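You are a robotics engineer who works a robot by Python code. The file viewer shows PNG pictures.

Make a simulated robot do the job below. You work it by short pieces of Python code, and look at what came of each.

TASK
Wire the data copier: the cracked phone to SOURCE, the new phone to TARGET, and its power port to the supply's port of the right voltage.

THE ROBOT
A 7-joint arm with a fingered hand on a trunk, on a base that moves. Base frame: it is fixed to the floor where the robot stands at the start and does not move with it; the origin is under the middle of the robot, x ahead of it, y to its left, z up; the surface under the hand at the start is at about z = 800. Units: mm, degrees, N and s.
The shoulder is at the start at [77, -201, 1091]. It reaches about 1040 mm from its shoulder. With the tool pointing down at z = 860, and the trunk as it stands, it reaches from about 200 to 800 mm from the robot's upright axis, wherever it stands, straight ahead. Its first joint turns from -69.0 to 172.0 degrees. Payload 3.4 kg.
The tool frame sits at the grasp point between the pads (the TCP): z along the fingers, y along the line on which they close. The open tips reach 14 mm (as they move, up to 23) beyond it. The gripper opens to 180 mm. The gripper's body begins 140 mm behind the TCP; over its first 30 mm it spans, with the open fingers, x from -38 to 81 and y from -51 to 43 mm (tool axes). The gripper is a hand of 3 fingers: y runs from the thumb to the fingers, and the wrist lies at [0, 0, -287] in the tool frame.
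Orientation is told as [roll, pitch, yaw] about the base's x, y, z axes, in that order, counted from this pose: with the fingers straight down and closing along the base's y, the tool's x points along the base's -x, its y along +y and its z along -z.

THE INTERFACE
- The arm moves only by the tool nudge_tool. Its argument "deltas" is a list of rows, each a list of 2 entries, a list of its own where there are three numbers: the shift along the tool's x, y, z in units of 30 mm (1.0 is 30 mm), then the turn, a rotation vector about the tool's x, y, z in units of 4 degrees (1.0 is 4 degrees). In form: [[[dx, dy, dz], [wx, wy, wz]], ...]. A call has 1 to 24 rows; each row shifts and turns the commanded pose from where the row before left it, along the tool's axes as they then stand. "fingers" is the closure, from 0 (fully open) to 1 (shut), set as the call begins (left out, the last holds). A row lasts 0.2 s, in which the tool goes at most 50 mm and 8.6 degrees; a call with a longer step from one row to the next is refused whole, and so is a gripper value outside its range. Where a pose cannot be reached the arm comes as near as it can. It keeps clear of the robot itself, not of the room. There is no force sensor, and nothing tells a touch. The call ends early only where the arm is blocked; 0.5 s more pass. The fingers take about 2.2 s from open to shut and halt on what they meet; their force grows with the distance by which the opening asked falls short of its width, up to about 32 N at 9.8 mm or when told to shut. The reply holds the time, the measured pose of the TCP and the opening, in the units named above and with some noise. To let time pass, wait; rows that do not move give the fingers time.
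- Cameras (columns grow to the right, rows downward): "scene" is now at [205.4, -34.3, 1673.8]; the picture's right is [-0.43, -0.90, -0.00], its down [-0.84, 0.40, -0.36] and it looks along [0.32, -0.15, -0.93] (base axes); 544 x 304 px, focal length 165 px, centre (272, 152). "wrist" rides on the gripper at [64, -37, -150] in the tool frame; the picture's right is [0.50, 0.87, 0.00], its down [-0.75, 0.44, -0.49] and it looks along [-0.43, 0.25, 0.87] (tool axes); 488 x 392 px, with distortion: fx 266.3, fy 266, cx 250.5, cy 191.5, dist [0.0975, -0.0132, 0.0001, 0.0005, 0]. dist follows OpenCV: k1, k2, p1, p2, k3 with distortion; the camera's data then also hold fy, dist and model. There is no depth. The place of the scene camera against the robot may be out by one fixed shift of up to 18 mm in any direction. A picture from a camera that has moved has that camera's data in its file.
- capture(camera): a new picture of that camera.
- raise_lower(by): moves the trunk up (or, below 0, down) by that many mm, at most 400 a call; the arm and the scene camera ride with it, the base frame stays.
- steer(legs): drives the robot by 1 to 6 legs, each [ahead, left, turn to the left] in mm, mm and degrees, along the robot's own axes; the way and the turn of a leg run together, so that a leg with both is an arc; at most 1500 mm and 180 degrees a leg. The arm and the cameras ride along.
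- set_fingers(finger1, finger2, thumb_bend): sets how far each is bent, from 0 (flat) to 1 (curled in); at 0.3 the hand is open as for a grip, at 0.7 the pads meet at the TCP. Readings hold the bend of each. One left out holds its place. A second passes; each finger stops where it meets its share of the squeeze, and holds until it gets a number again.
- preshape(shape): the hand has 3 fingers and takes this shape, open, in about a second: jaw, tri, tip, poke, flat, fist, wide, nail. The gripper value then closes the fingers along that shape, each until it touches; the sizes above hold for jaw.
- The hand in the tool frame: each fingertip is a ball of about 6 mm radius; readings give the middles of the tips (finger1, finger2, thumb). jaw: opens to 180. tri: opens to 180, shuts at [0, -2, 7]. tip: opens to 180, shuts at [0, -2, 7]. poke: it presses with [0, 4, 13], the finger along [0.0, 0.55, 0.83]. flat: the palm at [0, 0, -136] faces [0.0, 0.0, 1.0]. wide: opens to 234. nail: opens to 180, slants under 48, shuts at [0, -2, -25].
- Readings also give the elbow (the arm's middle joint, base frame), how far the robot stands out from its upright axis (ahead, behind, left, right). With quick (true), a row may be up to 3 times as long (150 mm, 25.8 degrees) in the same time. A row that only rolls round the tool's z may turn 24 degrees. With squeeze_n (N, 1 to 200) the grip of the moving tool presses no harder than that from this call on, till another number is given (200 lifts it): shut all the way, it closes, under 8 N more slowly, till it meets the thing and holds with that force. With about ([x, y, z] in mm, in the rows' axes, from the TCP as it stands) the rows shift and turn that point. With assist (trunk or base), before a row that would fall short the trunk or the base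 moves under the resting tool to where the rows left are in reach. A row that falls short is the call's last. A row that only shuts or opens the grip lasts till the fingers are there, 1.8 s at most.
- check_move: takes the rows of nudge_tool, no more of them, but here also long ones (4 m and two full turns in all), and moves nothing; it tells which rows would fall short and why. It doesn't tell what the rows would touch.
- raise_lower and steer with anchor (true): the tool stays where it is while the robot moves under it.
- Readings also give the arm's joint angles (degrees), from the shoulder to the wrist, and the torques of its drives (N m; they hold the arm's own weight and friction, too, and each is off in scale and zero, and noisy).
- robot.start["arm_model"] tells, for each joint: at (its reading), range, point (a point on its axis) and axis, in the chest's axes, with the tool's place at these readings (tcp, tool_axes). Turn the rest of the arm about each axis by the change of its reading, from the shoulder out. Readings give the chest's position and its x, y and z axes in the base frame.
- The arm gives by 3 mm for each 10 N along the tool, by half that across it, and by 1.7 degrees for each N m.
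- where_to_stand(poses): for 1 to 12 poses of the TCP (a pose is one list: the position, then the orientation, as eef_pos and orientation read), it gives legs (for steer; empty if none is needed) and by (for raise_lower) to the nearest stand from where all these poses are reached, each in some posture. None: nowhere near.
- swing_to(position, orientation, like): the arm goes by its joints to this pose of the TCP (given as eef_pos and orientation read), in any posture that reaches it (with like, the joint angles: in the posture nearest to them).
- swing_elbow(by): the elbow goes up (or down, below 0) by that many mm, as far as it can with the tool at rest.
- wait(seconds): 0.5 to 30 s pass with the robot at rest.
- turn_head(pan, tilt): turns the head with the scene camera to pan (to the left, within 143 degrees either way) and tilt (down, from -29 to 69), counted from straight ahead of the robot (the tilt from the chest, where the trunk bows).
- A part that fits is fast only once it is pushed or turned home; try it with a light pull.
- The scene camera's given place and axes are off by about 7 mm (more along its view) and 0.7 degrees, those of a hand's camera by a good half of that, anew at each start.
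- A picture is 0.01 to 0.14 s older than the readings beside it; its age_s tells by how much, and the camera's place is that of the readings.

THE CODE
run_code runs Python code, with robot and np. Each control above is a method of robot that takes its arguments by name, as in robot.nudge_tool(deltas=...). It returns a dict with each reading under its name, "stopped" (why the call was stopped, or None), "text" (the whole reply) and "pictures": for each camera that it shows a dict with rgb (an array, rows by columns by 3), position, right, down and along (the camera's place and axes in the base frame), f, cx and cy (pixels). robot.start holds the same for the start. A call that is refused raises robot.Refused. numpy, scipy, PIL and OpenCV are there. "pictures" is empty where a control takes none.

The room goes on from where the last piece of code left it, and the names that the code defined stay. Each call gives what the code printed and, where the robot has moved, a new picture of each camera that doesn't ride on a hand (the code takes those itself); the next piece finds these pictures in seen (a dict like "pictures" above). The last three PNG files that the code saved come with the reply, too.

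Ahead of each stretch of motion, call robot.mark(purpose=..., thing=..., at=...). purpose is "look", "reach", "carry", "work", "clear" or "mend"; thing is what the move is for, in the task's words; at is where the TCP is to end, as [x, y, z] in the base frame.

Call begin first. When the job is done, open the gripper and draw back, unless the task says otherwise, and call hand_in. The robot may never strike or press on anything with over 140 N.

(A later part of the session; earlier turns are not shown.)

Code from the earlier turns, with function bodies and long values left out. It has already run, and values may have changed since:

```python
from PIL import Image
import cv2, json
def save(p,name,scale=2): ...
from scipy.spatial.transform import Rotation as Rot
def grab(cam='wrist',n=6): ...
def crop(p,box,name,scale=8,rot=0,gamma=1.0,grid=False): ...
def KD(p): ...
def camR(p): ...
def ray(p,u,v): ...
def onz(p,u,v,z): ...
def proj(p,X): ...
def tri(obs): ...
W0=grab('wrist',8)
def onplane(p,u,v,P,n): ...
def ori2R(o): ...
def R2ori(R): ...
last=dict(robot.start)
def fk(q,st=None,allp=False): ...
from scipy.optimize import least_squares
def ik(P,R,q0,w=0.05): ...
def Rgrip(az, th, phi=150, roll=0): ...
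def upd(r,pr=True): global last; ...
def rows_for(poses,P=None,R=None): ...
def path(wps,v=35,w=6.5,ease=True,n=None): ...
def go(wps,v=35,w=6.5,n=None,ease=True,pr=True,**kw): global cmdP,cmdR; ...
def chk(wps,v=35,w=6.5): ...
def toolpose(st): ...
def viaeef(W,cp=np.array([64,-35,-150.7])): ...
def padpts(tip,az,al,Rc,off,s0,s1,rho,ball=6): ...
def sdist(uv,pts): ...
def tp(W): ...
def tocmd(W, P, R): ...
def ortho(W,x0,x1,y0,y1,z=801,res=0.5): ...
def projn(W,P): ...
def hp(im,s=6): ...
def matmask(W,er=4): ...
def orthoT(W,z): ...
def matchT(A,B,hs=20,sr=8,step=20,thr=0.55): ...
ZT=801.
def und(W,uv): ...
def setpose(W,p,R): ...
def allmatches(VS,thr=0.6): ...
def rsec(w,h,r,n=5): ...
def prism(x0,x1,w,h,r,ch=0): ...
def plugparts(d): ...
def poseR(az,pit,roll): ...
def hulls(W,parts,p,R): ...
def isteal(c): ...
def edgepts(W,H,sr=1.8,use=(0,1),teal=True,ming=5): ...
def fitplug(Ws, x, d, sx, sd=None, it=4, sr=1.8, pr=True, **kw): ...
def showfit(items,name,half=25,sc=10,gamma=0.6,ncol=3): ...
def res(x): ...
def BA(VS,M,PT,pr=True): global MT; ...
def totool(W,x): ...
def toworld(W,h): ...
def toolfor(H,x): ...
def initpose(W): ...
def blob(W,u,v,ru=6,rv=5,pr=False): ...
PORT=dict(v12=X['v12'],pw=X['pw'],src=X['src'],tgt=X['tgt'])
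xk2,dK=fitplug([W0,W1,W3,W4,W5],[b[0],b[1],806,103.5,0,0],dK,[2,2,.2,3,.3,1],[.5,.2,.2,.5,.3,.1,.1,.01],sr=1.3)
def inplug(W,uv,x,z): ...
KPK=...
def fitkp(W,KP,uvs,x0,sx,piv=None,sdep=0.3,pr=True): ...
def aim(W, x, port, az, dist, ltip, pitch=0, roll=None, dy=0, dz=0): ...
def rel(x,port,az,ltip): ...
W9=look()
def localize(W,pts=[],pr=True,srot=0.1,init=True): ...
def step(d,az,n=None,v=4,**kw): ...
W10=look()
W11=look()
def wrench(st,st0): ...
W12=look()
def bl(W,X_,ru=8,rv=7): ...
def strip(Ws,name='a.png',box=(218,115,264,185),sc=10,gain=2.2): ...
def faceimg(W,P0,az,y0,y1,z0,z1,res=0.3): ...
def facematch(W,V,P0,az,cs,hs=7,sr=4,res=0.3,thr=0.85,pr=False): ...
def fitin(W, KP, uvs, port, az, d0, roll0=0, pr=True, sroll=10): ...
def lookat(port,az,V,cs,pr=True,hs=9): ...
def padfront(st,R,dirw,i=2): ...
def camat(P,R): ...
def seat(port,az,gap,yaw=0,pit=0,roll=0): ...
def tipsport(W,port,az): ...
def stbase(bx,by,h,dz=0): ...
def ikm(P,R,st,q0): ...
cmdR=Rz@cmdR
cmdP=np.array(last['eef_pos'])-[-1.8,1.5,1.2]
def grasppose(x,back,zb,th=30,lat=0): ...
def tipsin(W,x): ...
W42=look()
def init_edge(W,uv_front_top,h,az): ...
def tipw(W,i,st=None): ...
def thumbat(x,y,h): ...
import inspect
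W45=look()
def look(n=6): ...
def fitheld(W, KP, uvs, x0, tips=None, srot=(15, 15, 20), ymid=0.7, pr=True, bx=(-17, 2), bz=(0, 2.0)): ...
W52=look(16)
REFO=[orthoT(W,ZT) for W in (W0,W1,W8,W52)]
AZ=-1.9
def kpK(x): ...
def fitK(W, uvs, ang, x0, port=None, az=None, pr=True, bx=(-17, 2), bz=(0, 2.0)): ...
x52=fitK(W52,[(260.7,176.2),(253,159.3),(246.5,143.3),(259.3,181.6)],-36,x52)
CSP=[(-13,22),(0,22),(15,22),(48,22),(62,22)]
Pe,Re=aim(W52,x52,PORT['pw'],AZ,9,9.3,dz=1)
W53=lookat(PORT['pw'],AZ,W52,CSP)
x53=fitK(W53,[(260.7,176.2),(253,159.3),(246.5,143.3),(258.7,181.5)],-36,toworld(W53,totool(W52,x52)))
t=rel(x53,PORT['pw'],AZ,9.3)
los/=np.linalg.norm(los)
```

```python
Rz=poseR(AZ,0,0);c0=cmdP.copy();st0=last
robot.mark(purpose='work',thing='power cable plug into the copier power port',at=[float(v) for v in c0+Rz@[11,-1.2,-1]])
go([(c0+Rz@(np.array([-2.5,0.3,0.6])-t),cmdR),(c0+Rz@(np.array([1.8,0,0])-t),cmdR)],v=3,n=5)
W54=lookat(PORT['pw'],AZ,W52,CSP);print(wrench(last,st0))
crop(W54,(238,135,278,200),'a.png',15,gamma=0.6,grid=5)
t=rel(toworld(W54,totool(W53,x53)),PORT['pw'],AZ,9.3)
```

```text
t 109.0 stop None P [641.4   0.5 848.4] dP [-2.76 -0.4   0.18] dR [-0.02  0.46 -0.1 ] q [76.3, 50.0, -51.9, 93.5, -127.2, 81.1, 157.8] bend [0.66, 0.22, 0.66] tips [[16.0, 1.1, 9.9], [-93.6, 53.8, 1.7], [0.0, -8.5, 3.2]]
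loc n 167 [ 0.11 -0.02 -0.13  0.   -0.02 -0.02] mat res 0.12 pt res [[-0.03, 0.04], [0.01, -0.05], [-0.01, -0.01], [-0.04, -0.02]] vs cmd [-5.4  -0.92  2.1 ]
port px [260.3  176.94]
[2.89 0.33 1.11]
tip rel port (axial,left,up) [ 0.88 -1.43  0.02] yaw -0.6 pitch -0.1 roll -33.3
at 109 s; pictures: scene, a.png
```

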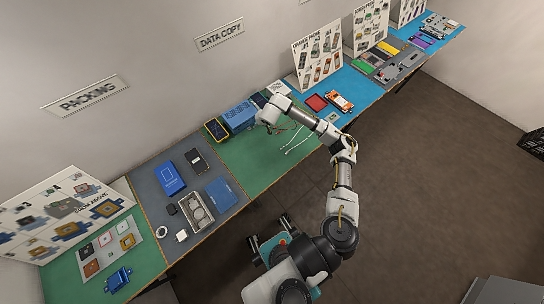

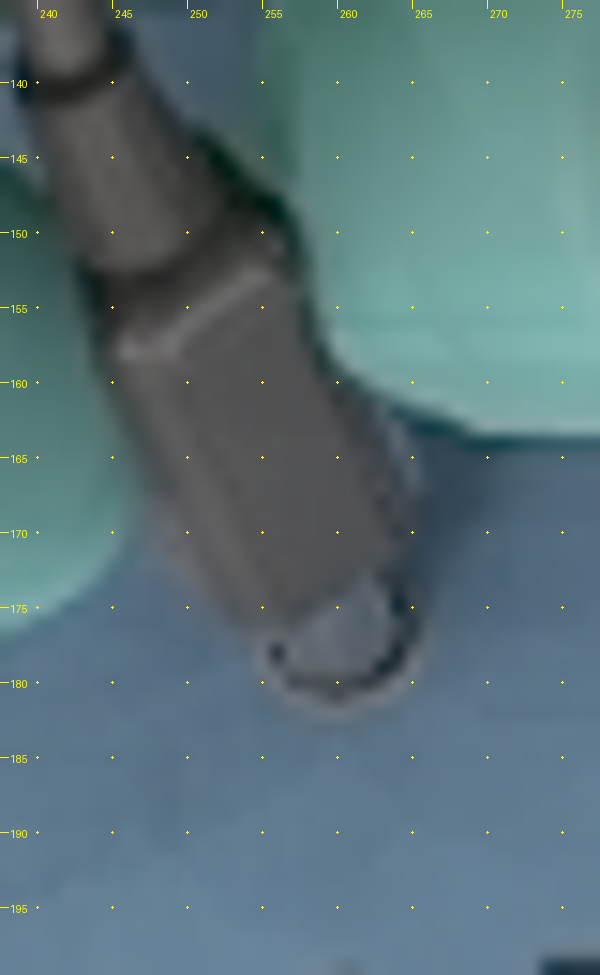

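```python
x54=fitK(W54,[(259.5,174.3),(251.3,155.5),(242.3,139.3),None],-38,x53,port=PORT['pw'],az=AZ)
showfit([(W54,x54,dK)],'a.png',half=28,sc=12)
```

```text
plug [649.37   2.91 840.84   1.13   1.65 -32.53] res [ 0.54 -0.27  0.07 -0.19 -0.2   0.25] balls [array([-13.4,   9.4,  -1. ]), array([-14.1, -10.5,  -1. ])] gap [10.98  0.26  0.04]
at 109 s; pictures: a.png
```

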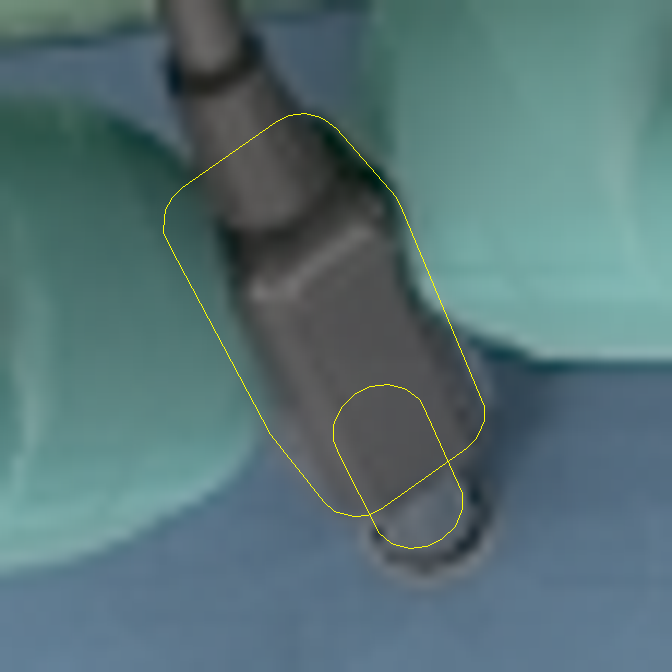

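```python
def cen(Ws,ports,name,hw=14,hu=34,hd=10,sc=12,gamma=0.6):
    ims=[]
    for W,p in zip(Ws,ports):
        u,v=projn(W,p)[0];M=np.array([[1/sc,0,u-hw],[0,1/sc,v-hu]])
        a=cv2.warpAffine(W['rgb'].astype(np.float32),M,(2*hw*sc,(hu+hd)*sc),flags=cv2.INTER_CUBIC|cv2.WARP_INVERSE_MAP)
        a=((np.clip(a,0,255)/255)**gamma*255).astype(np.uint8).copy();cv2.circle(a,(hw*sc,hu*sc),2,(255,255,0),-1);ims.append(a)
    Image.fromarray(np.hstack(ims)).save(name)
cen([W9,W10,W11,W12,W54],[PORT['v12']+[0,0.8,0]]*4+[PORT['pw']],'a.png',hw=11,sc=11)
```

```text
at 109 s; pictures: a.png
```

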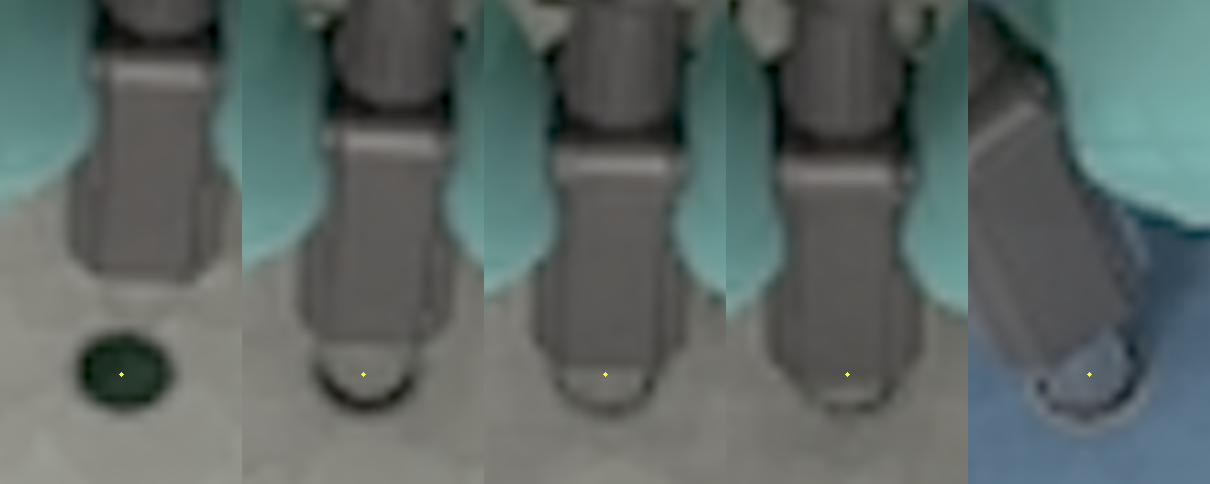

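```python
robot.mark(purpose='work',thing='power cable plug into the copier power port',at=[float(v) for v in cmdP+Rz@[-2.5,1.2,0.9]])
step([-2.5,1.2,0.9],AZ,n=2)
W55=lookat(PORT['pw'],AZ,W52,CSP);print(wrench(last,st0))
cen([W53,W54,W55],[PORT['pw']]*3,'a.png',hw=17,hu=42,sc=11)
t=rel(toworld(W55,totool(W53,x53)),PORT['pw'],AZ,9.3)
```

```text
t 109.8 stop None P [639.    3.  848.8] dP [-2.7   0.82 -0.32] dR [-0.04  0.33 -0.25] q [76.2, 50.2, -51.8, 94.1, -127.3, 81.3, 158.2] bend [0.66, 0.22, 0.66] tips [[14.3, 2.9, 8.5], [-93.6, 53.8, 1.7], [0.0, -8.5, 3.2]]
loc n 172 [ 0.08  0.01  0.04  0.01 -0.02  0.02] mat res 0.12 pt res [[-0.01, 0.02], [0.01, 0.01], [-0.06, 0.02], [0.0, -0.03]] vs cmd [-3.67 -0.59  1.86]
port px [258.24 176.79]
[-1.91  0.6   1.99]
tip rel port (axial,left,up) [0.11 0.14 0.72] yaw -0.7 pitch 0.0 roll -33.3
at 110 s; pictures: scene, a.png
```

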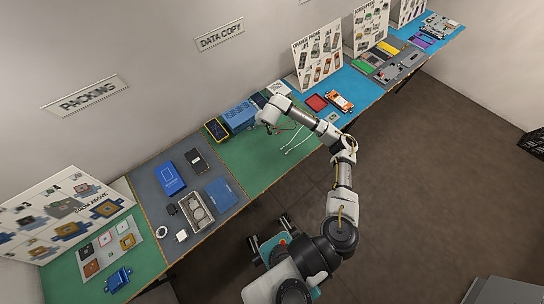

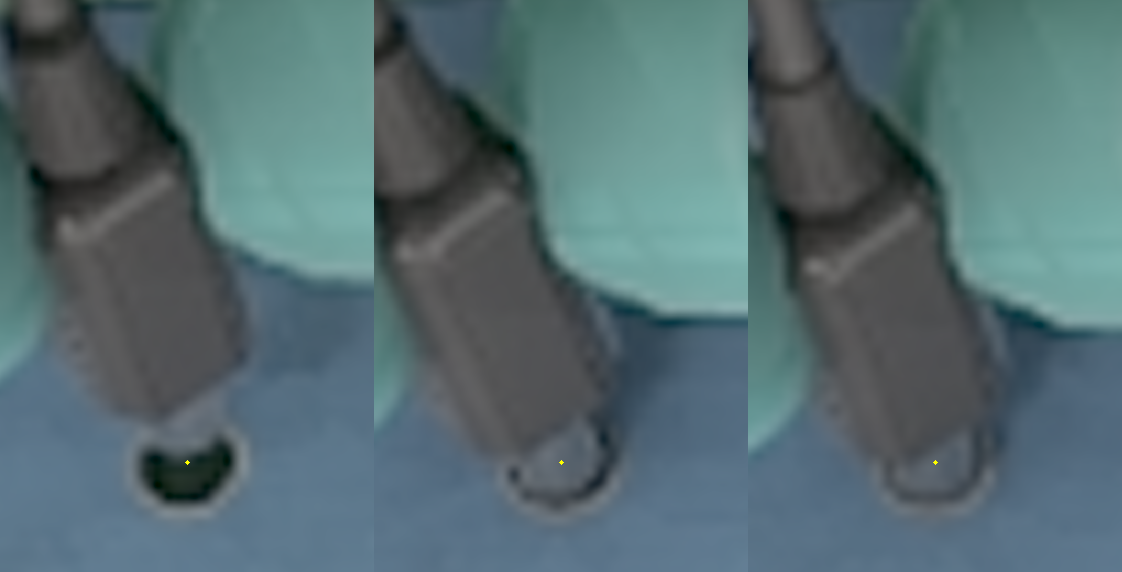

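```python
crop(W55,(236,132,274,188),'a.png',17,gamma=0.6,grid=5)
u0,v0=projn(W55,PORT['pw'])[0]
def cv_(X,Y,k,hw=17,hu=42,sc=11): return (u0-hw+(X-k*2*hw*sc)/sc, v0-hu+Y/sc)
pts=[cv_(941,443,2),cv_(871,240,2),cv_(793,80,2)];print(pts)
x55=fitK(W55,pts+[None],-36,x54,port=PORT['pw'],az=AZ)
```

```text
[(np.float64(258.78332419686774), np.float64(175.0673602269101)), (np.float64(252.41968783323136), np.float64(156.61281477236463)), (np.float64(245.32877874232227), np.float64(142.0673602269101))]
plug [650.05   3.62 841.1   -2.67  -0.16 -32.67] res [ 0.4  -0.24  0.51  0.56 -0.51 -0.39] balls [array([-13.8,   8.3,   1.4]), array([-15. , -10.5,  -1.1])] gap [10.3   0.21  0.1 ]
at 110 s; pictures: a.png
```

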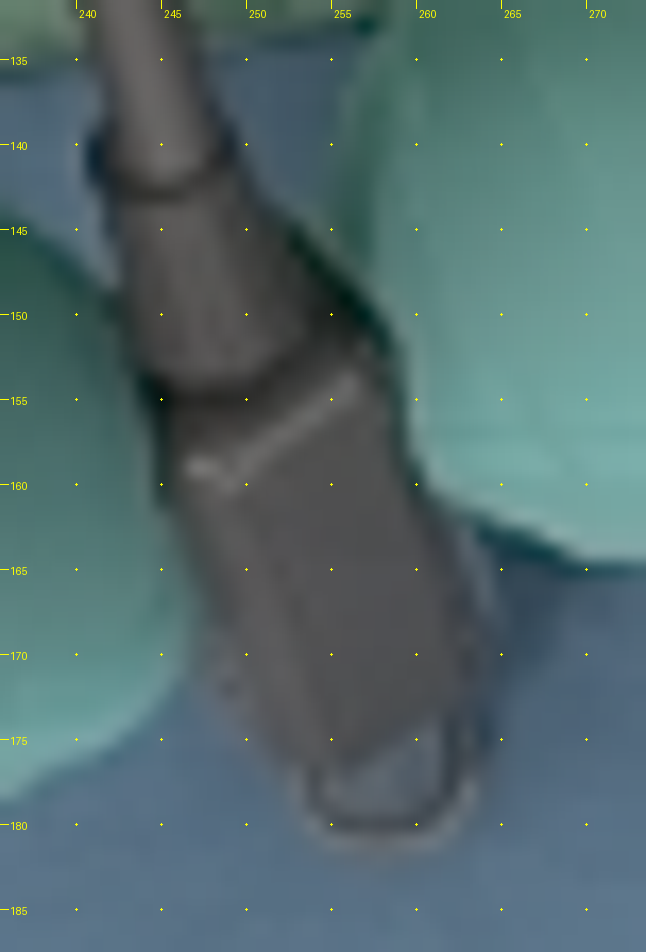

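```python
step([3.5,0.3,0],AZ,n=3)
W56=lookat(PORT['pw'],AZ,W52,CSP);print(wrench(last,st0))
cen([W54,W55,W56],[PORT['pw']]*3,'a.png',hw=17,hu=42,sc=11)
t=rel(toworld(W56,totool(W55,x55)),PORT['pw'],AZ,9.3)
```

```text
t 110.6 stop None P [641.    4.1 848.2] dP [-4.2   1.73 -0.92] dR [-0.02  0.46 -0.1 ] q [76.4, 49.7, -51.9, 93.6, -127.3, 81.4, 158.0] bend [0.66, 0.22, 0.66] tips [[16.6, 1.7, 8.8], [-93.6, 53.8, 1.7], [0.0, -8.5, 3.2]]
loc n 168 [ 0.09 -0.18 -0.16 -0.01  0.01  0.01] mat res 0.13 pt res [[-0.09, 0.05], [-0.04, -0.11], [-0.04, -0.03], [0.01, -0.01]] vs cmd [-5.74 -0.29  1.71]
port px [257.1  176.19]
[ 1.78 -0.04  1.51]
tip rel port (axial,left,up) [ 0.39  0.31 -0.18] yaw -0.8 pitch -0.3 roll -32.6
at 111 s; pictures: scene, a.png
```

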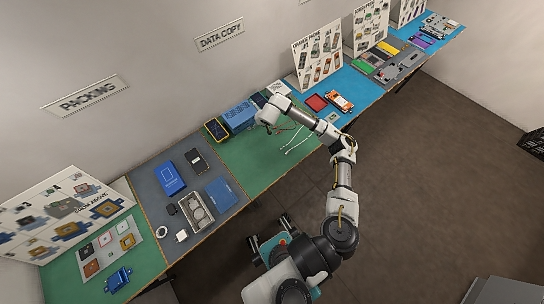

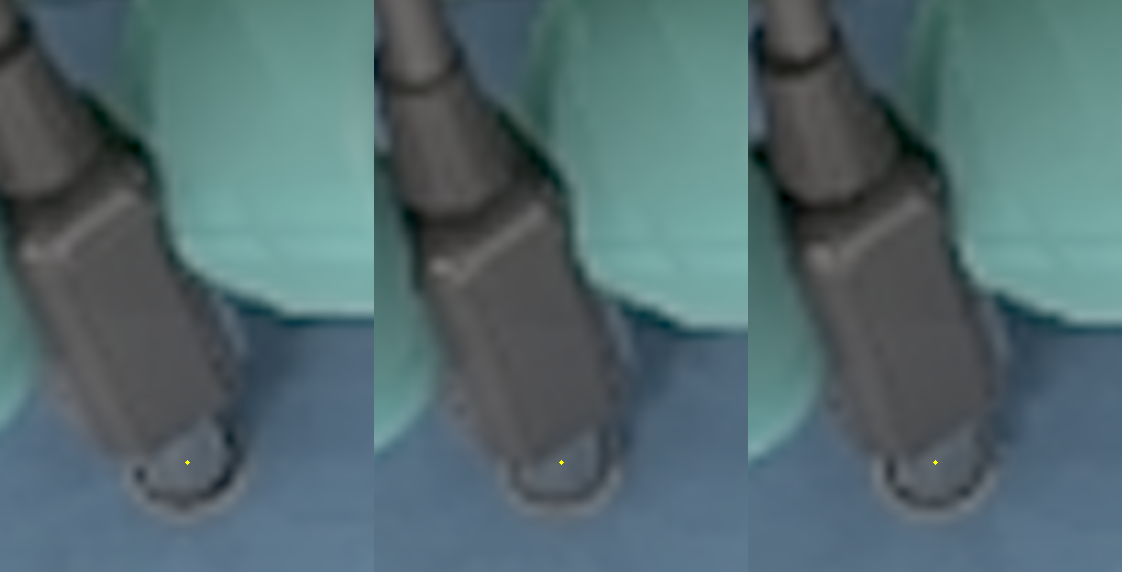

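```python
def rollabout(Pc,axis,deg,P,R):
    Q=Rot.from_rotvec(np.array(axis)*np.radians(deg)).as_matrix();return Pc+Q@(P-Pc),Q@R
off=cmdP-tp(W56)[0]
Pc=PORT['pw']+off
P1,R1=rollabout(Pc,Rz[:,0],30,cmdP+Rz@[-5,0,0.3],cmdR)
print(P1-cmdP)
chk([(P1,R1),(P1+Rz@[20,0,0],R1)])
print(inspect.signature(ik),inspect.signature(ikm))
print(ik(P1,R1,last) if False else '')
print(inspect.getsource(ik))
```

```text
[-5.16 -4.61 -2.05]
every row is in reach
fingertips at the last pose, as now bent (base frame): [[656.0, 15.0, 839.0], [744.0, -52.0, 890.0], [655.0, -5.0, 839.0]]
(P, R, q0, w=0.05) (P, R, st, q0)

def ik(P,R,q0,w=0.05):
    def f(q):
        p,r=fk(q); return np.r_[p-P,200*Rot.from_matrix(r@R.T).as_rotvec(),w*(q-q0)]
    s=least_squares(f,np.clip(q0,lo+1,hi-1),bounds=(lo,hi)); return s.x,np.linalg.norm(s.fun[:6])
at 111 s; pictures: scene
```

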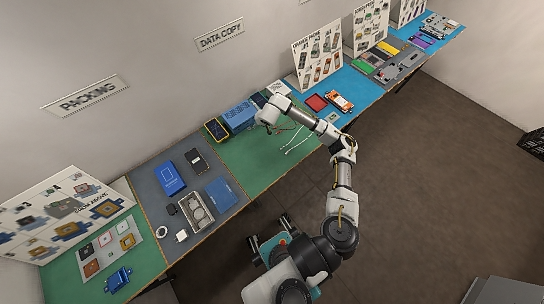

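```python
robot.mark(purpose='work',thing='power cable plug into the copier power port',at=[float(v) for v in P1])
Pa=cmdP+Rz@[-5,0,0.3]
go([(Pa,cmdR),rollabout(Pc,Rz[:,0],15,Pa,cmdR),(P1,R1)],v=4,w=5)
W57=lookat(PORT['pw'],AZ,W52,CSP)
crop(W57,(236,132,278,195),'a.png',15,gamma=0.6,grid=5)
Image.fromarray(np.clip(W57['rgb'],0,255).astype(np.uint8)).resize((976,784),Image.BICUBIC).save('b.png')
t=rel(toworld(W57,totool(W55,x55)),PORT['pw'],AZ,9.3)
```

```text
t 113.0 stop None P [638.5  -1.4 846.9] dP [-1.55  0.84 -0.18] dR [0.08 0.27 0.08] q [65.7, 54.9, -41.5, 82.2, -98.4, 67.1, 148.4] bend [0.66, 0.22, 0.66] tips [[15.1, 1.9, 9.1], [-93.6, 53.8, 1.7], [-0.7, -7.0, 3.3]]
loc n 5 [ 0.4  -0.58 -0.1  -0.02 -0.01  0.28] mat res 0.13 pt res [[0.02, 0.07], [-0.01, 0.01], [-0.07, -0.01]] vs cmd [-3.38 -0.91  1.71]
port px [258.33 177.09]
tip rel port (axial,left,up) [-2.2  -0.29  0.35] yaw -0.3 pitch -0.3 roll -2.9
at 113 s; pictures: scene, a.png, b.png
```

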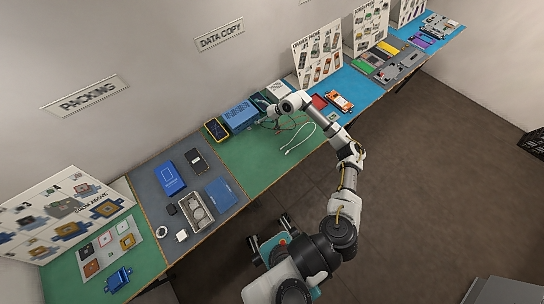

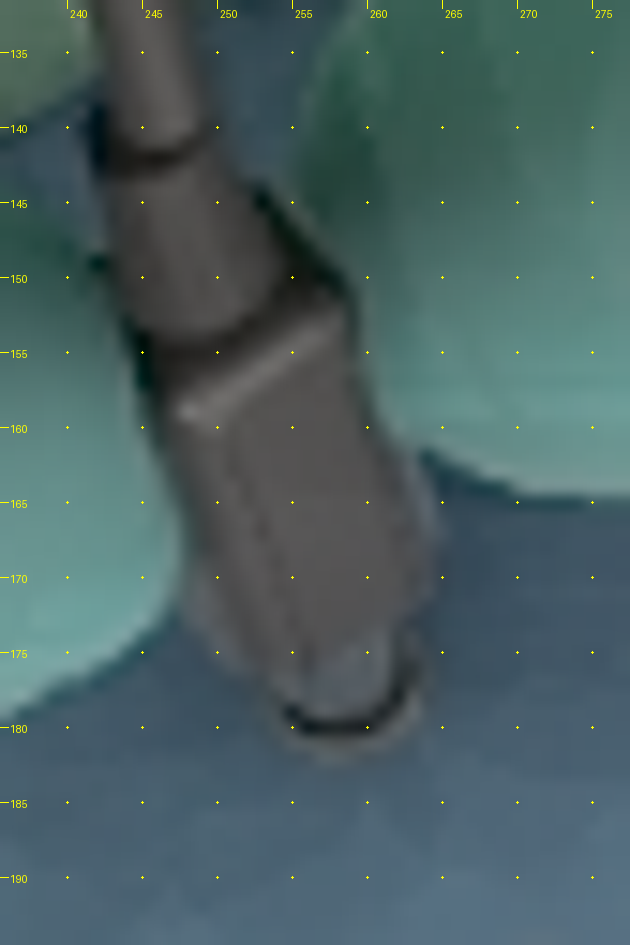

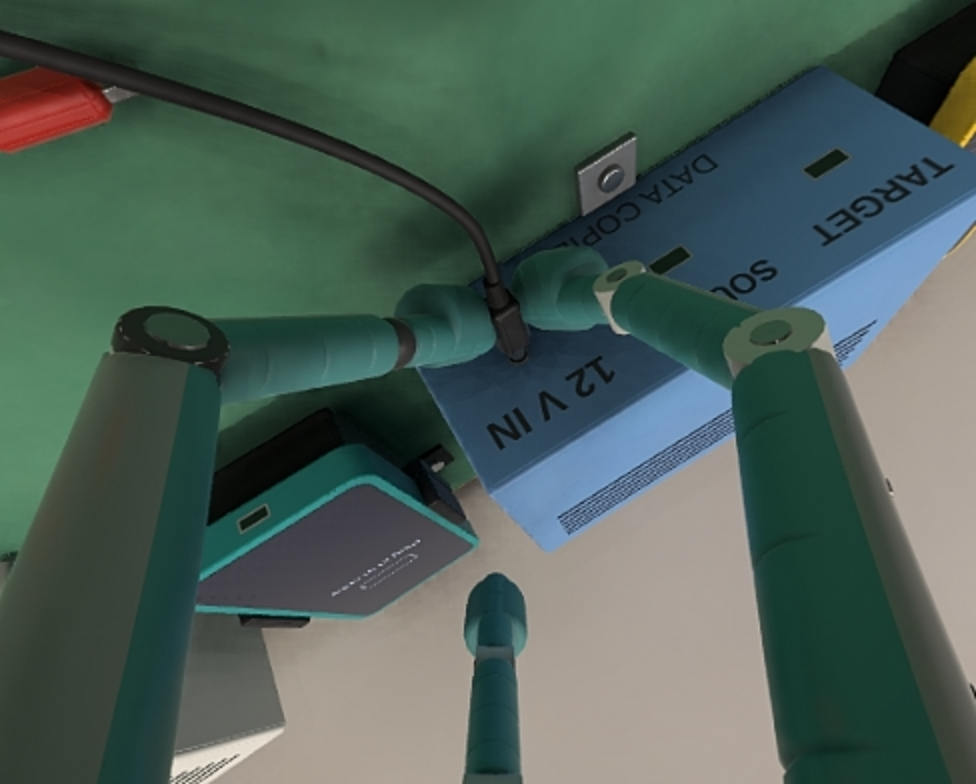

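```python
st0=last
step([7,0.2,0.3],AZ,n=4)
W58=lookat(PORT['pw'],AZ,W52,CSP);print(wrench(last,st0))
cen([W55,W57,W58],[PORT['pw']]*3,'a.png',hw=17,hu=42,sc=11)
t=rel(toworld(W58,totool(W55,x55)),PORT['pw'],AZ,9.3)
```

```text
t 114.3 stop None P [644.5  -1.7 847.1] dP [-2.55  0.57 -0.28] dR [0.19 0.46 0.17] q [66.4, 53.9, -41.7, 80.8, -98.7, 67.4, 147.8] bend [0.69, 0.22, 0.7] tips [[2.8, 13.0, 5.1], [-93.6, 53.8, 1.7], [-0.2, -7.9, 8.4]]
Traceback (most recent call last):
  File "code108", line 4, in <module>
    W58=lookat(PORT['pw'],AZ,W52,CSP);print(wrench(last,st0))
  File "code43", line 6, in lookat
    W=look();initpose(W);localize(W,pr=False);localize(W,facematch(W,V,port,az,cs,hs=hs),init=False,pr=pr);print('port px',projn(W,port)[0]);return W
                         ~~~~~~~~^^^^^^^^^^^^
  File "code32", line 13, in localize
    Xs=np.vstack(Xs);Us=np.vstack(Us);wt=np.concatenate(wt)
ValueError: need at least one array to concatenate
at 115 s; pictures: scene
```

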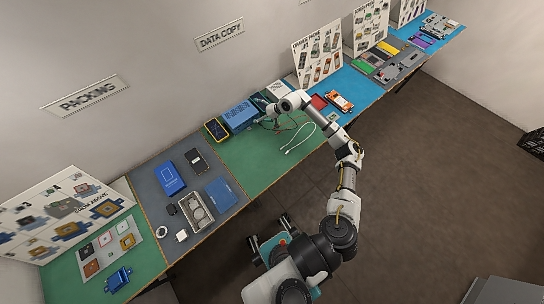

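```python
W58=look();initpose(W58);print(wrench(last,st0))
crop(W58,(226,125,290,200),'a.png',12,gamma=0.6,grid=5)
Image.fromarray(np.clip(W58['rgb'],0,255).astype(np.uint8)).resize((976,784),Image.BICUBIC).save('b.png')
```

```text
[ 2.69 -1.69  0.88]
at 115 s; pictures: a.png, b.png
```

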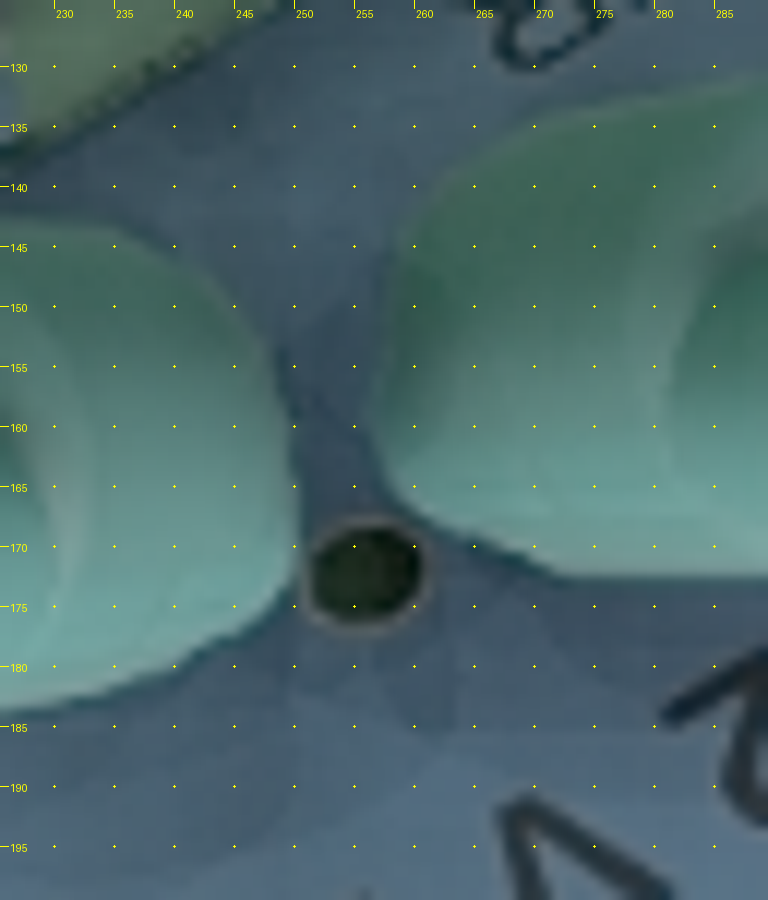

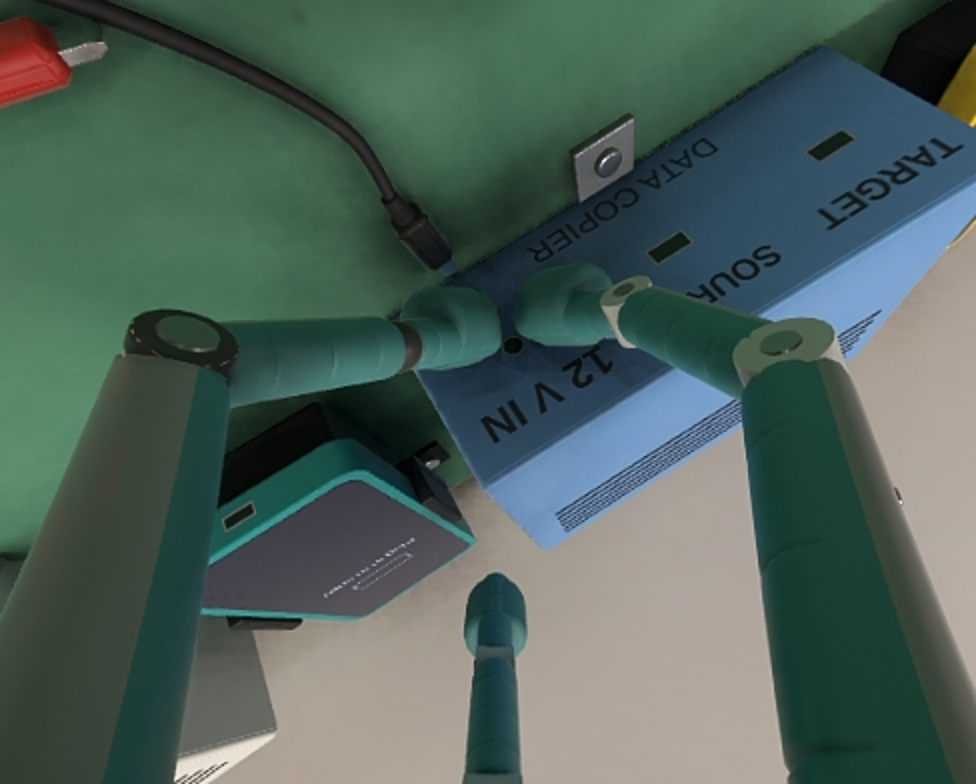

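```python
Ws={k:globals()[k] for k in globals() if k[0]=='W' and k[1:].isdigit()}
for k,W in Ws.items():
    if 'st' in W and 'bend' in W['st']: print(k,W['st']['clock'],W['st']['shape'],W['st']['bend'],W['st']['fingertips'])
    else: print(k,'-')
crop(W45,(30,110,460,392),'a.png',3,gamma=0.8,grid=20)
```

```text
W0 0.0 jaw [0.3, 0.3, 0.3] [[82.4, 47.4, 7.2], [-82.5, 48.1, 7.0], [0.3, -94.9, 7.6]]
W1 2.8 jaw [0.3, 0.3, 0.3] [[82.4, 47.4, 7.2], [-82.5, 48.1, 7.0], [0.3, -94.9, 7.6]]
W2 4.9 jaw [0.54, 0.54, 0.54] [[37.0, 21.0, 7.3], [-36.4, 21.2, 7.4], [0.4, -42.8, 6.6]]
W3 6.7 fingers [0.64, 0.27, 0.64] [[18.6, 9.6, 6.9], [-86.7, 50.1, 5.4], [-0.1, -19.6, 6.3]]
W4 8.6 fingers [0.64, 0.22, 0.64] [[18.6, 9.6, 6.9], [-92.1, 53.9, 2.6], [-0.1, -19.6, 6.3]]
W5 9.9 fingers [0.64, 0.22, 0.64] [[18.6, 9.6, 6.9], [-92.1, 53.9, 2.6], [-0.1, -19.6, 6.3]]
W6 12.2 fingers [0.69, 0.22, 0.66] [[8.8, -0.1, 8.4], [-92.1, 53.9, 2.6], [-0.2, -15.8, 7.7]]
W7 13.8 fingers [0.69, 0.22, 0.67] [[8.8, 1.0, 9.4], [-92.1, 53.9, 2.6], [-0.1, -15.3, 7.9]]
W8 18.2 fingers [0.69, 0.22, 0.67] [[8.1, 1.2, 9.5], [-92.1, 53.9, 2.6], [-0.1, -15.3, 7.9]]
W9 19.7 fingers [0.69, 0.22, 0.67] [[8.1, 1.2, 9.5], [-92.1, 53.9, 2.6], [-0.1, -15.3, 7.9]]
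W10 20.4 fingers [0.69, 0.22, 0.67] [[8.1, 1.2, 9.5], [-92.1, 53.9, 2.6], [-0.1, -15.3, 7.9]]
W11 21.5 fingers [0.69, 0.22, 0.67] [[8.6, 1.2, 9.5], [-92.1, 53.9, 2.6], [0.3, -16.1, 8.4]]
W12 22.5 fingers [0.69, 0.22, 0.67] [[9.5, 0.4, 8.4], [-92.1, 53.9, 2.6], [0.3, -16.1, 8.4]]
W13 23.5 fingers [0.68, 0.22, 0.67] [[12.1, -1.5, 9.3], [-92.1, 53.9, 2.6], [0.4, -17.5, 8.9]]
W14 24.5 fingers [0.68, 0.22, 0.66] [[12.0, -3.4, 8.8], [-92.1, 53.9, 2.6], [0.4, -17.5, 8.9]]
W15 26.5 fingers [0.71, 0.22, 0.68] [[0.0, 6.0, 3.4], [-92.1, 53.9, 2.6], [-0.5, -13.2, 8.1]]
W16 27.7 fingers [0.64, 0.22, 0.64] [[18.1, 10.0, 7.0], [-92.1, 53.9, 2.6], [-0.1, -21.1, 7.9]]
W17 31.1 fingers [0.68, 0.22, 0.68] [[9.6, 5.7, 8.0], [-92.1, 53.9, 2.6], [-0.1, -10.9, 7.3]]
W18 32.2 fingers [0.68, 0.22, 0.68] [[10.4, 3.7, 7.4], [-92.1, 53.9, 2.6], [0.0, -11.8, 7.0]]
W19 34.4 fingers [0.67, 0.22, 0.7] [[7.9, 7.7, 10.4], [-92.1, 53.9, 2.6], [-0.3, -7.4, 8.1]]
W20 35.4 fingers [0.67, 0.22, 0.7] [[10.4, 6.0, 10.6], [-92.1, 53.9, 2.6], [0.9, -9.4, 9.1]]
W21 36.5 fingers [0.67, 0.22, 0.7] [[11.5, 3.6, 10.7], [-92.1, 53.9, 2.6], [-0.4, -9.9, 8.9]]
W22 37.5 fingers [0.67, 0.22, 0.7] [[14.0, 1.3, 10.6], [-92.1, 53.9, 2.6], [-0.4, -9.9, 8.9]]
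W23 39.4 fingers [0.62, 0.22, 0.64] [[22.3, 11.9, 7.7], [-92.1, 53.9, 2.6], [-0.1, -18.3, 7.5]]
W24 41.3 fingers [0.62, 0.22, 0.64] [[21.3, 11.9, 7.6], [-92.1, 53.9, 2.6], [-0.1, -18.3, 7.5]]
W25 42.5 fingers [0.62, 0.22, 0.64] [[21.3, 11.9, 7.6], [-92.1, 53.9, 2.6], [-0.7, -20.6, 7.1]]
W26 44.0 fingers [0.62, 0.22, 0.65] [[21.3, 11.9, 7.6], [-92.1, 53.9, 2.6], [-0.4, -17.0, 6.9]]
W27 45.3 fingers [0.62, 0.22, 0.65] [[21.3, 11.9, 7.6], [-92.1, 53.9, 2.6], [-0.2, -15.5, 6.0]]
W28 46.5 fingers [0.62, 0.22, 0.63] [[21.3, 11.9, 7.6], [-92.1, 53.9, 2.6], [0.1, -17.8, 4.0]]
W29 49.4 fingers [0.62, 0.22, 0.66] [[21.3, 11.9, 7.6], [-92.1, 53.9, 2.6], [0.5, -21.0, 9.9]]
W30 51.9 fingers [0.62, 0.22, 0.66] [[21.3, 11.9, 7.6], [-92.1, 53.9, 2.6], [0.5, -21.0, 9.9]]
W31 54.9 fingers [0.62, 0.22, 0.66] [[21.3, 11.9, 7.6], [-92.1, 53.9, 2.6], [0.5, -21.0, 9.9]]
W32 56.2 fingers [0.69, 0.22, 0.7] [[6.6, 4.2, 7.4], [-92.1, 53.9, 2.6], [-0.4, -6.3, 9.0]]
W33 57.4 fingers [0.69, 0.22, 0.69] [[7.8, 5.5, 7.4], [-92.1, 53.9, 2.6], [0.0, -6.9, 6.1]]
W34 58.8 fingers [0.68, 0.22, 0.69] [[5.0, 12.6, 8.4], [-92.1, 53.9, 2.6], [-0.2, -7.3, 6.6]]
W35 62.6 fingers [0.65, 0.22, 0.65] [[14.8, 8.9, 6.8], [-92.1, 53.9, 2.6], [0.6, -17.9, 6.9]]
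W36 71.9 fingers [0.65, 0.22, 0.65] [[14.8, 8.9, 6.8], [-92.1, 53.9, 2.6], [0.6, -17.9, 6.9]]
W37 73.9 fingers [0.65, 0.22, 0.65] [[14.8, 8.9, 6.8], [-92.1, 53.9, 2.6], [0.6, -17.9, 6.9]]
W38 77.0 fingers [0.66, 0.22, 0.66] [[13.1, 6.7, 7.0], [-92.1, 53.9, 2.6], [0.0, -14.9, 6.6]]
W39 79.3 fingers [0.66, 0.22, 0.69] [[13.4, 7.5, 7.9], [-92.1, 53.9, 2.6], [0.4, -10.7, 7.9]]
W40 81.5 fingers [0.68, 0.22, 0.67] [[7.0, 6.2, 8.2], [-92.1, 53.9, 2.6], [0.7, -10.8, 6.0]]
W41 82.9 fingers [0.69, 0.22, 0.69] [[7.9, 4.0, 7.7], [-92.1, 53.9, 2.6], [-0.5, -7.9, 7.0]]
W42 87.4 nail [0.7, 0.7, 0.48] [[16.7, 9.0, -24.6], [-16.9, 9.7, -25.1], [0.6, -20.5, -25.0]]
W43 91.9 fingers [0.64, 0.22, 0.66] [[16.3, 11.5, 6.7], [-93.6, 53.8, 1.7], [0.7, -14.5, 7.4]]
W44 93.8 fingers [0.66, 0.22, 0.66] [[13.8, 8.8, 6.7], [-93.6, 53.8, 1.7], [-0.1, -15.8, 7.4]]
W45 93.8 fingers [0.66, 0.22, 0.66] [[13.8, 8.8, 6.7], [-93.6, 53.8, 1.7], [-0.1, -15.8, 7.4]]
W46 94.9 fingers [0.68, 0.22, 0.68] [[9.1, 6.2, 7.5], [-93.6, 53.8, 1.7], [-0.8, -10.7, 7.5]]
W47 96.4 fingers [0.68, 0.22, 0.68] [[8.9, 5.3, 7.1], [-93.6, 53.8, 1.7], [-0.8, -10.7, 7.5]]
W48 -
W49 98.7 fingers [0.69, 0.22, 0.69] [[7.3, 5.1, 5.4], [-93.6, 53.8, 1.7], [0.1, -12.0, 9.1]]
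W50 100.6 fingers [0.66, 0.22, 0.66] [[14.6, 4.0, 8.8], [-93.6, 53.8, 1.7], [0.0, -8.5, 3.2]]
W51 101.1 fingers [0.66, 0.22, 0.66] [[14.6, 4.0, 8.8], [-93.6, 53.8, 1.7], [0.0, -8.5, 3.2]]
W52 106.0 fingers [0.66, 0.22, 0.66] [[13.7, 2.4, 8.6], [-93.6, 53.8, 1.7], [0.0, -8.5, 3.2]]
W53 107.6 fingers [0.66, 0.22, 0.66] [[13.7, 2.4, 8.6], [-93.6, 53.8, 1.7], [0.0, -8.5, 3.2]]
W54 109.0 fingers [0.66, 0.22, 0.66] [[16.0, 1.1, 9.9], [-93.6, 53.8, 1.7], [0.0, -8.5, 3.2]]
W55 109.8 fingers [0.66, 0.22, 0.66] [[14.3, 2.9, 8.5], [-93.6, 53.8, 1.7], [0.0, -8.5, 3.2]]
W56 110.6 fingers [0.66, 0.22, 0.66] [[16.6, 1.7, 8.8], [-93.6, 53.8, 1.7], [0.0, -8.5, 3.2]]
W57 113.0 fingers [0.66, 0.22, 0.66] [[15.1, 1.9, 9.1], [-93.6, 53.8, 1.7], [-0.7, -7.0, 3.3]]
W58 114.3 fingers [0.69, 0.22, 0.7] [[2.8, 13.0, 5.1], [-93.6, 53.8, 1.7], [-0.2, -7.9, 8.4]]
at 115 s; pictures: a.png
```

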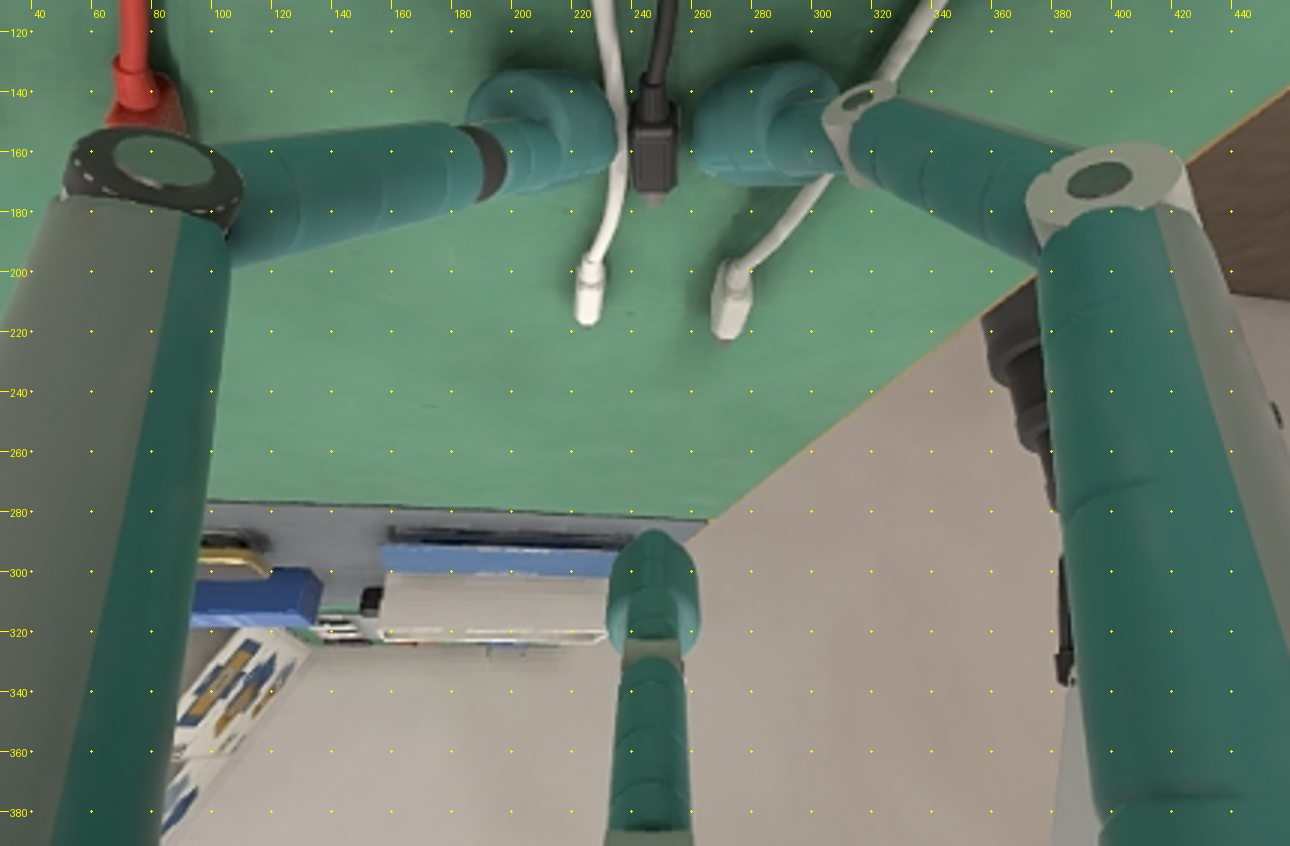

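```python
def intool(W,uv,azf,off=0):
    P,R=tp(W);n=np.array([-np.sin(np.radians(azf)),np.cos(np.radians(azf)),0]);e=np.array([np.cos(np.radians(azf)),np.sin(np.radians(azf)),0])
    X=np.array(onplane(W,uv[0],uv[1],P+R@n*off,R@n)).ravel();q=R.T@(X-P);return np.array([q@e,q[2]]).round(1),round(float(np.linalg.norm(X-W['position'])),1)
W=W45
print('thumb: knuckle',intool(W,(78,178),270),'ring',intool(W,(190,164),270),'sleeve top',intool(W,(205,156),270),'tip',intool(W,(225,156),270))
print('f1: knuckle',intool(W,(402,190),30),'dip',intool(W,(318,154),30),'sleeve top',intool(W,(292,151),30),'tip',intool(W,(271,155),30))
P,R=tp(W);print(projn(W,np.array(W['st']['fingertips'])@R.T+P))
print(robot.start.keys()); print(robot.start['text'] if 'text' in robot.start else '')
crop(W42,(30,110,460,392),'a.png',3,gamma=0.8,grid=20)
crop(W0,(0,0,488,392),'b.png',2,gamma=0.8,grid=20)
```

```text
thumb: knuckle (array([ 60.7, -66.6]), 102.2) ring (array([ 32.5, -22.2]), 136.2) sleeve top (array([27.2, -4.9]), 152.0) tip (array([16. ,  9.3]), 166.0)
f1: knuckle (array([ 56.4, -69.4]), 97.7) dip (array([ 40.7, -18.5]), 139.1) sleeve top (array([29.4,  0.7]), 156.7) tip (array([16.7, 10.6]), 166.9)
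[[271.53 158.61]
 [247.09 296.23]
 [224.99 157.49]]
dict_keys(['stopped', 'text', 'clock', 'eef_pos', 'orientation', 'grip_width', 'shape', 'bend', 'fingertips', 'joint angles', 'joint torques', 'elbow', 'trunk travel left (down, up)', 'robot x, y, heading', 'stands out', 'chest position', 'chest axes', 'head pan, tilt', 'pictures', 'arm_model'])
clock: 0.0
eef_pos: [426.5, -109.8, 1076.9]
orientation: [0.0, 0.0, 0.0]
grip_width: 179.9
shape: jaw
bend: [0.3, 0.3, 0.3]
fingertips: [[82.4, 47.4, 7.2], [-82.5, 48.1, 7.0], [0.3, -94.9, 7.6]]
joint angles: [120.1, 39.0, -70.5, 105.4, -65.4, 115.1, 164.6]
joint torques: [20.07, -1.16, 7.25, -3.98, 0.93, -0.02, 0.27]
elbow: [375.2, -419.3, 1205.5]
trunk travel left (down, up): [-200.0, 342.0]
robot x, y, heading: [1.1, 1.0, -0.0]
stands out: [539.0, 256.0, 238.0, 503.0]
chest position: [61.8, -4.4, 1093.9]
chest axes: [[0.9808, 0.0007, -0.1949], [0.0, 1.0, 0.0038], [0.1949, -0.0037, 0.9808]]
head pan, tilt: [-25.3, 68.8]
at 115 s; pictures: a.png, b.png
```

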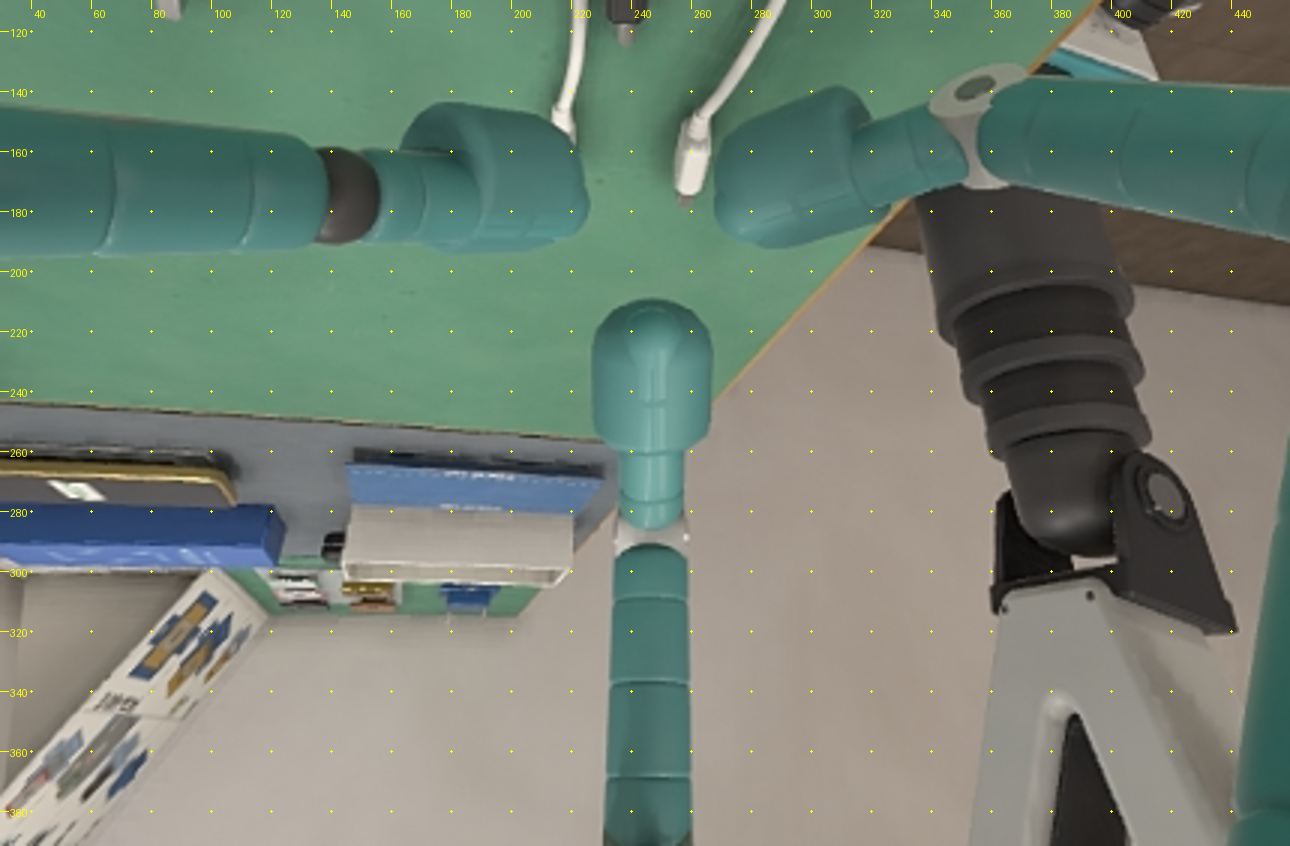

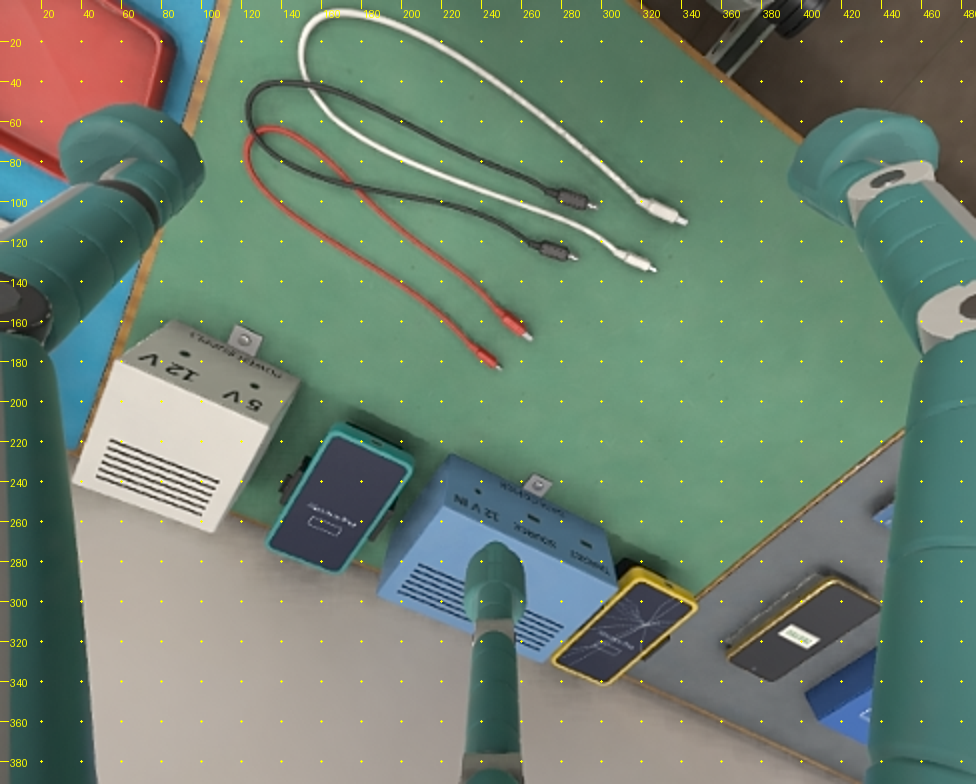

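```python
a=W58['rgb'];print(a[60,150],a[100,100],a[20,300],a[130,30],a[90,240], W52['rgb'][100,100],W45['rgb'][200,150])
def matmask(W,er=4):
    a=cv2.GaussianBlur(W['rgb'].astype(np.float32),(0,0),0.7);r,g,b=a[...,0],a[...,1],a[...,2]
    m=(g>r*1.18)&(g>b*1.12)&(g<r*2.1)&(g>45)&(b<r*1.42)
    m[:2]=0;m[-2:]=0;m[:,:2]=0;m[:,-2:]=0
    return cv2.erode(m.astype(np.uint8),np.ones((2*er+1,2*er+1),np.uint8))
W58.pop('mask',None)
m=matmask(W58);Image.fromarray((W58['rgb']*(0.4+0.6*m[...,None])).clip(0,255).astype(np.uint8)).resize((976,784)).save('a.png')
O=orthoT(W58,ZT); print(O[1].sum(),[len(matchT(o,O,hs=16,step=12,thr=0.6)) for o in REFO])
print(robot.start['arm_model'])
```

```text
[52.17 78.   60.67] [ 72.67 110.5   83.83] [ 72.   115.33  89.33] [ 74.17 115.67  87.83] [51.17 82.33 63.  ] [ 84.62 133.5  100.5 ] [ 82.83 127.17  97.5 ]
17663.0 [1, 1, 0, 2]
{'at': [120.11, 38.95, -70.52, 105.45, -65.38, 115.13, 164.61], 'range': [[-66.0, 170.0], [-23.0, 147.0], [-147.0, 147.0], [2.0, 144.0], [-164.0, 164.0], [-115.0, 115.0], [-172.0, 172.0]], 'point': [[15.5, -121.9, 0.4], [15.4, -196.8, 0.7], [92.9, -269.3, 46.3], [284.6, -414.8, 171.5], [325.6, -328.4, 240.8], [299.8, -99.2, 338.7], [310.7, -99.6, 284.8]], 'axis': [[-0.0007, -1.0, 0.0037], [0.505, -0.0036, -0.8631], [0.6708, -0.6277, 0.3951], [-0.6573, -0.2562, 0.7088], [0.1526, 0.8757, 0.4581], [-0.9448, 0.2653, -0.1925], [0.1978, -0.0067, -0.9802]], 'slides': [False, False, False, False, False, False, False], 'tcp': [356.6, -101.2, 57.2], 'tool_axes': [[-0.9802, -0.0001, -0.1978], [0.0012, 1.0, -0.0066], [0.1978, -0.0067, -0.9802]]}
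at 115 s; pictures: a.png
```

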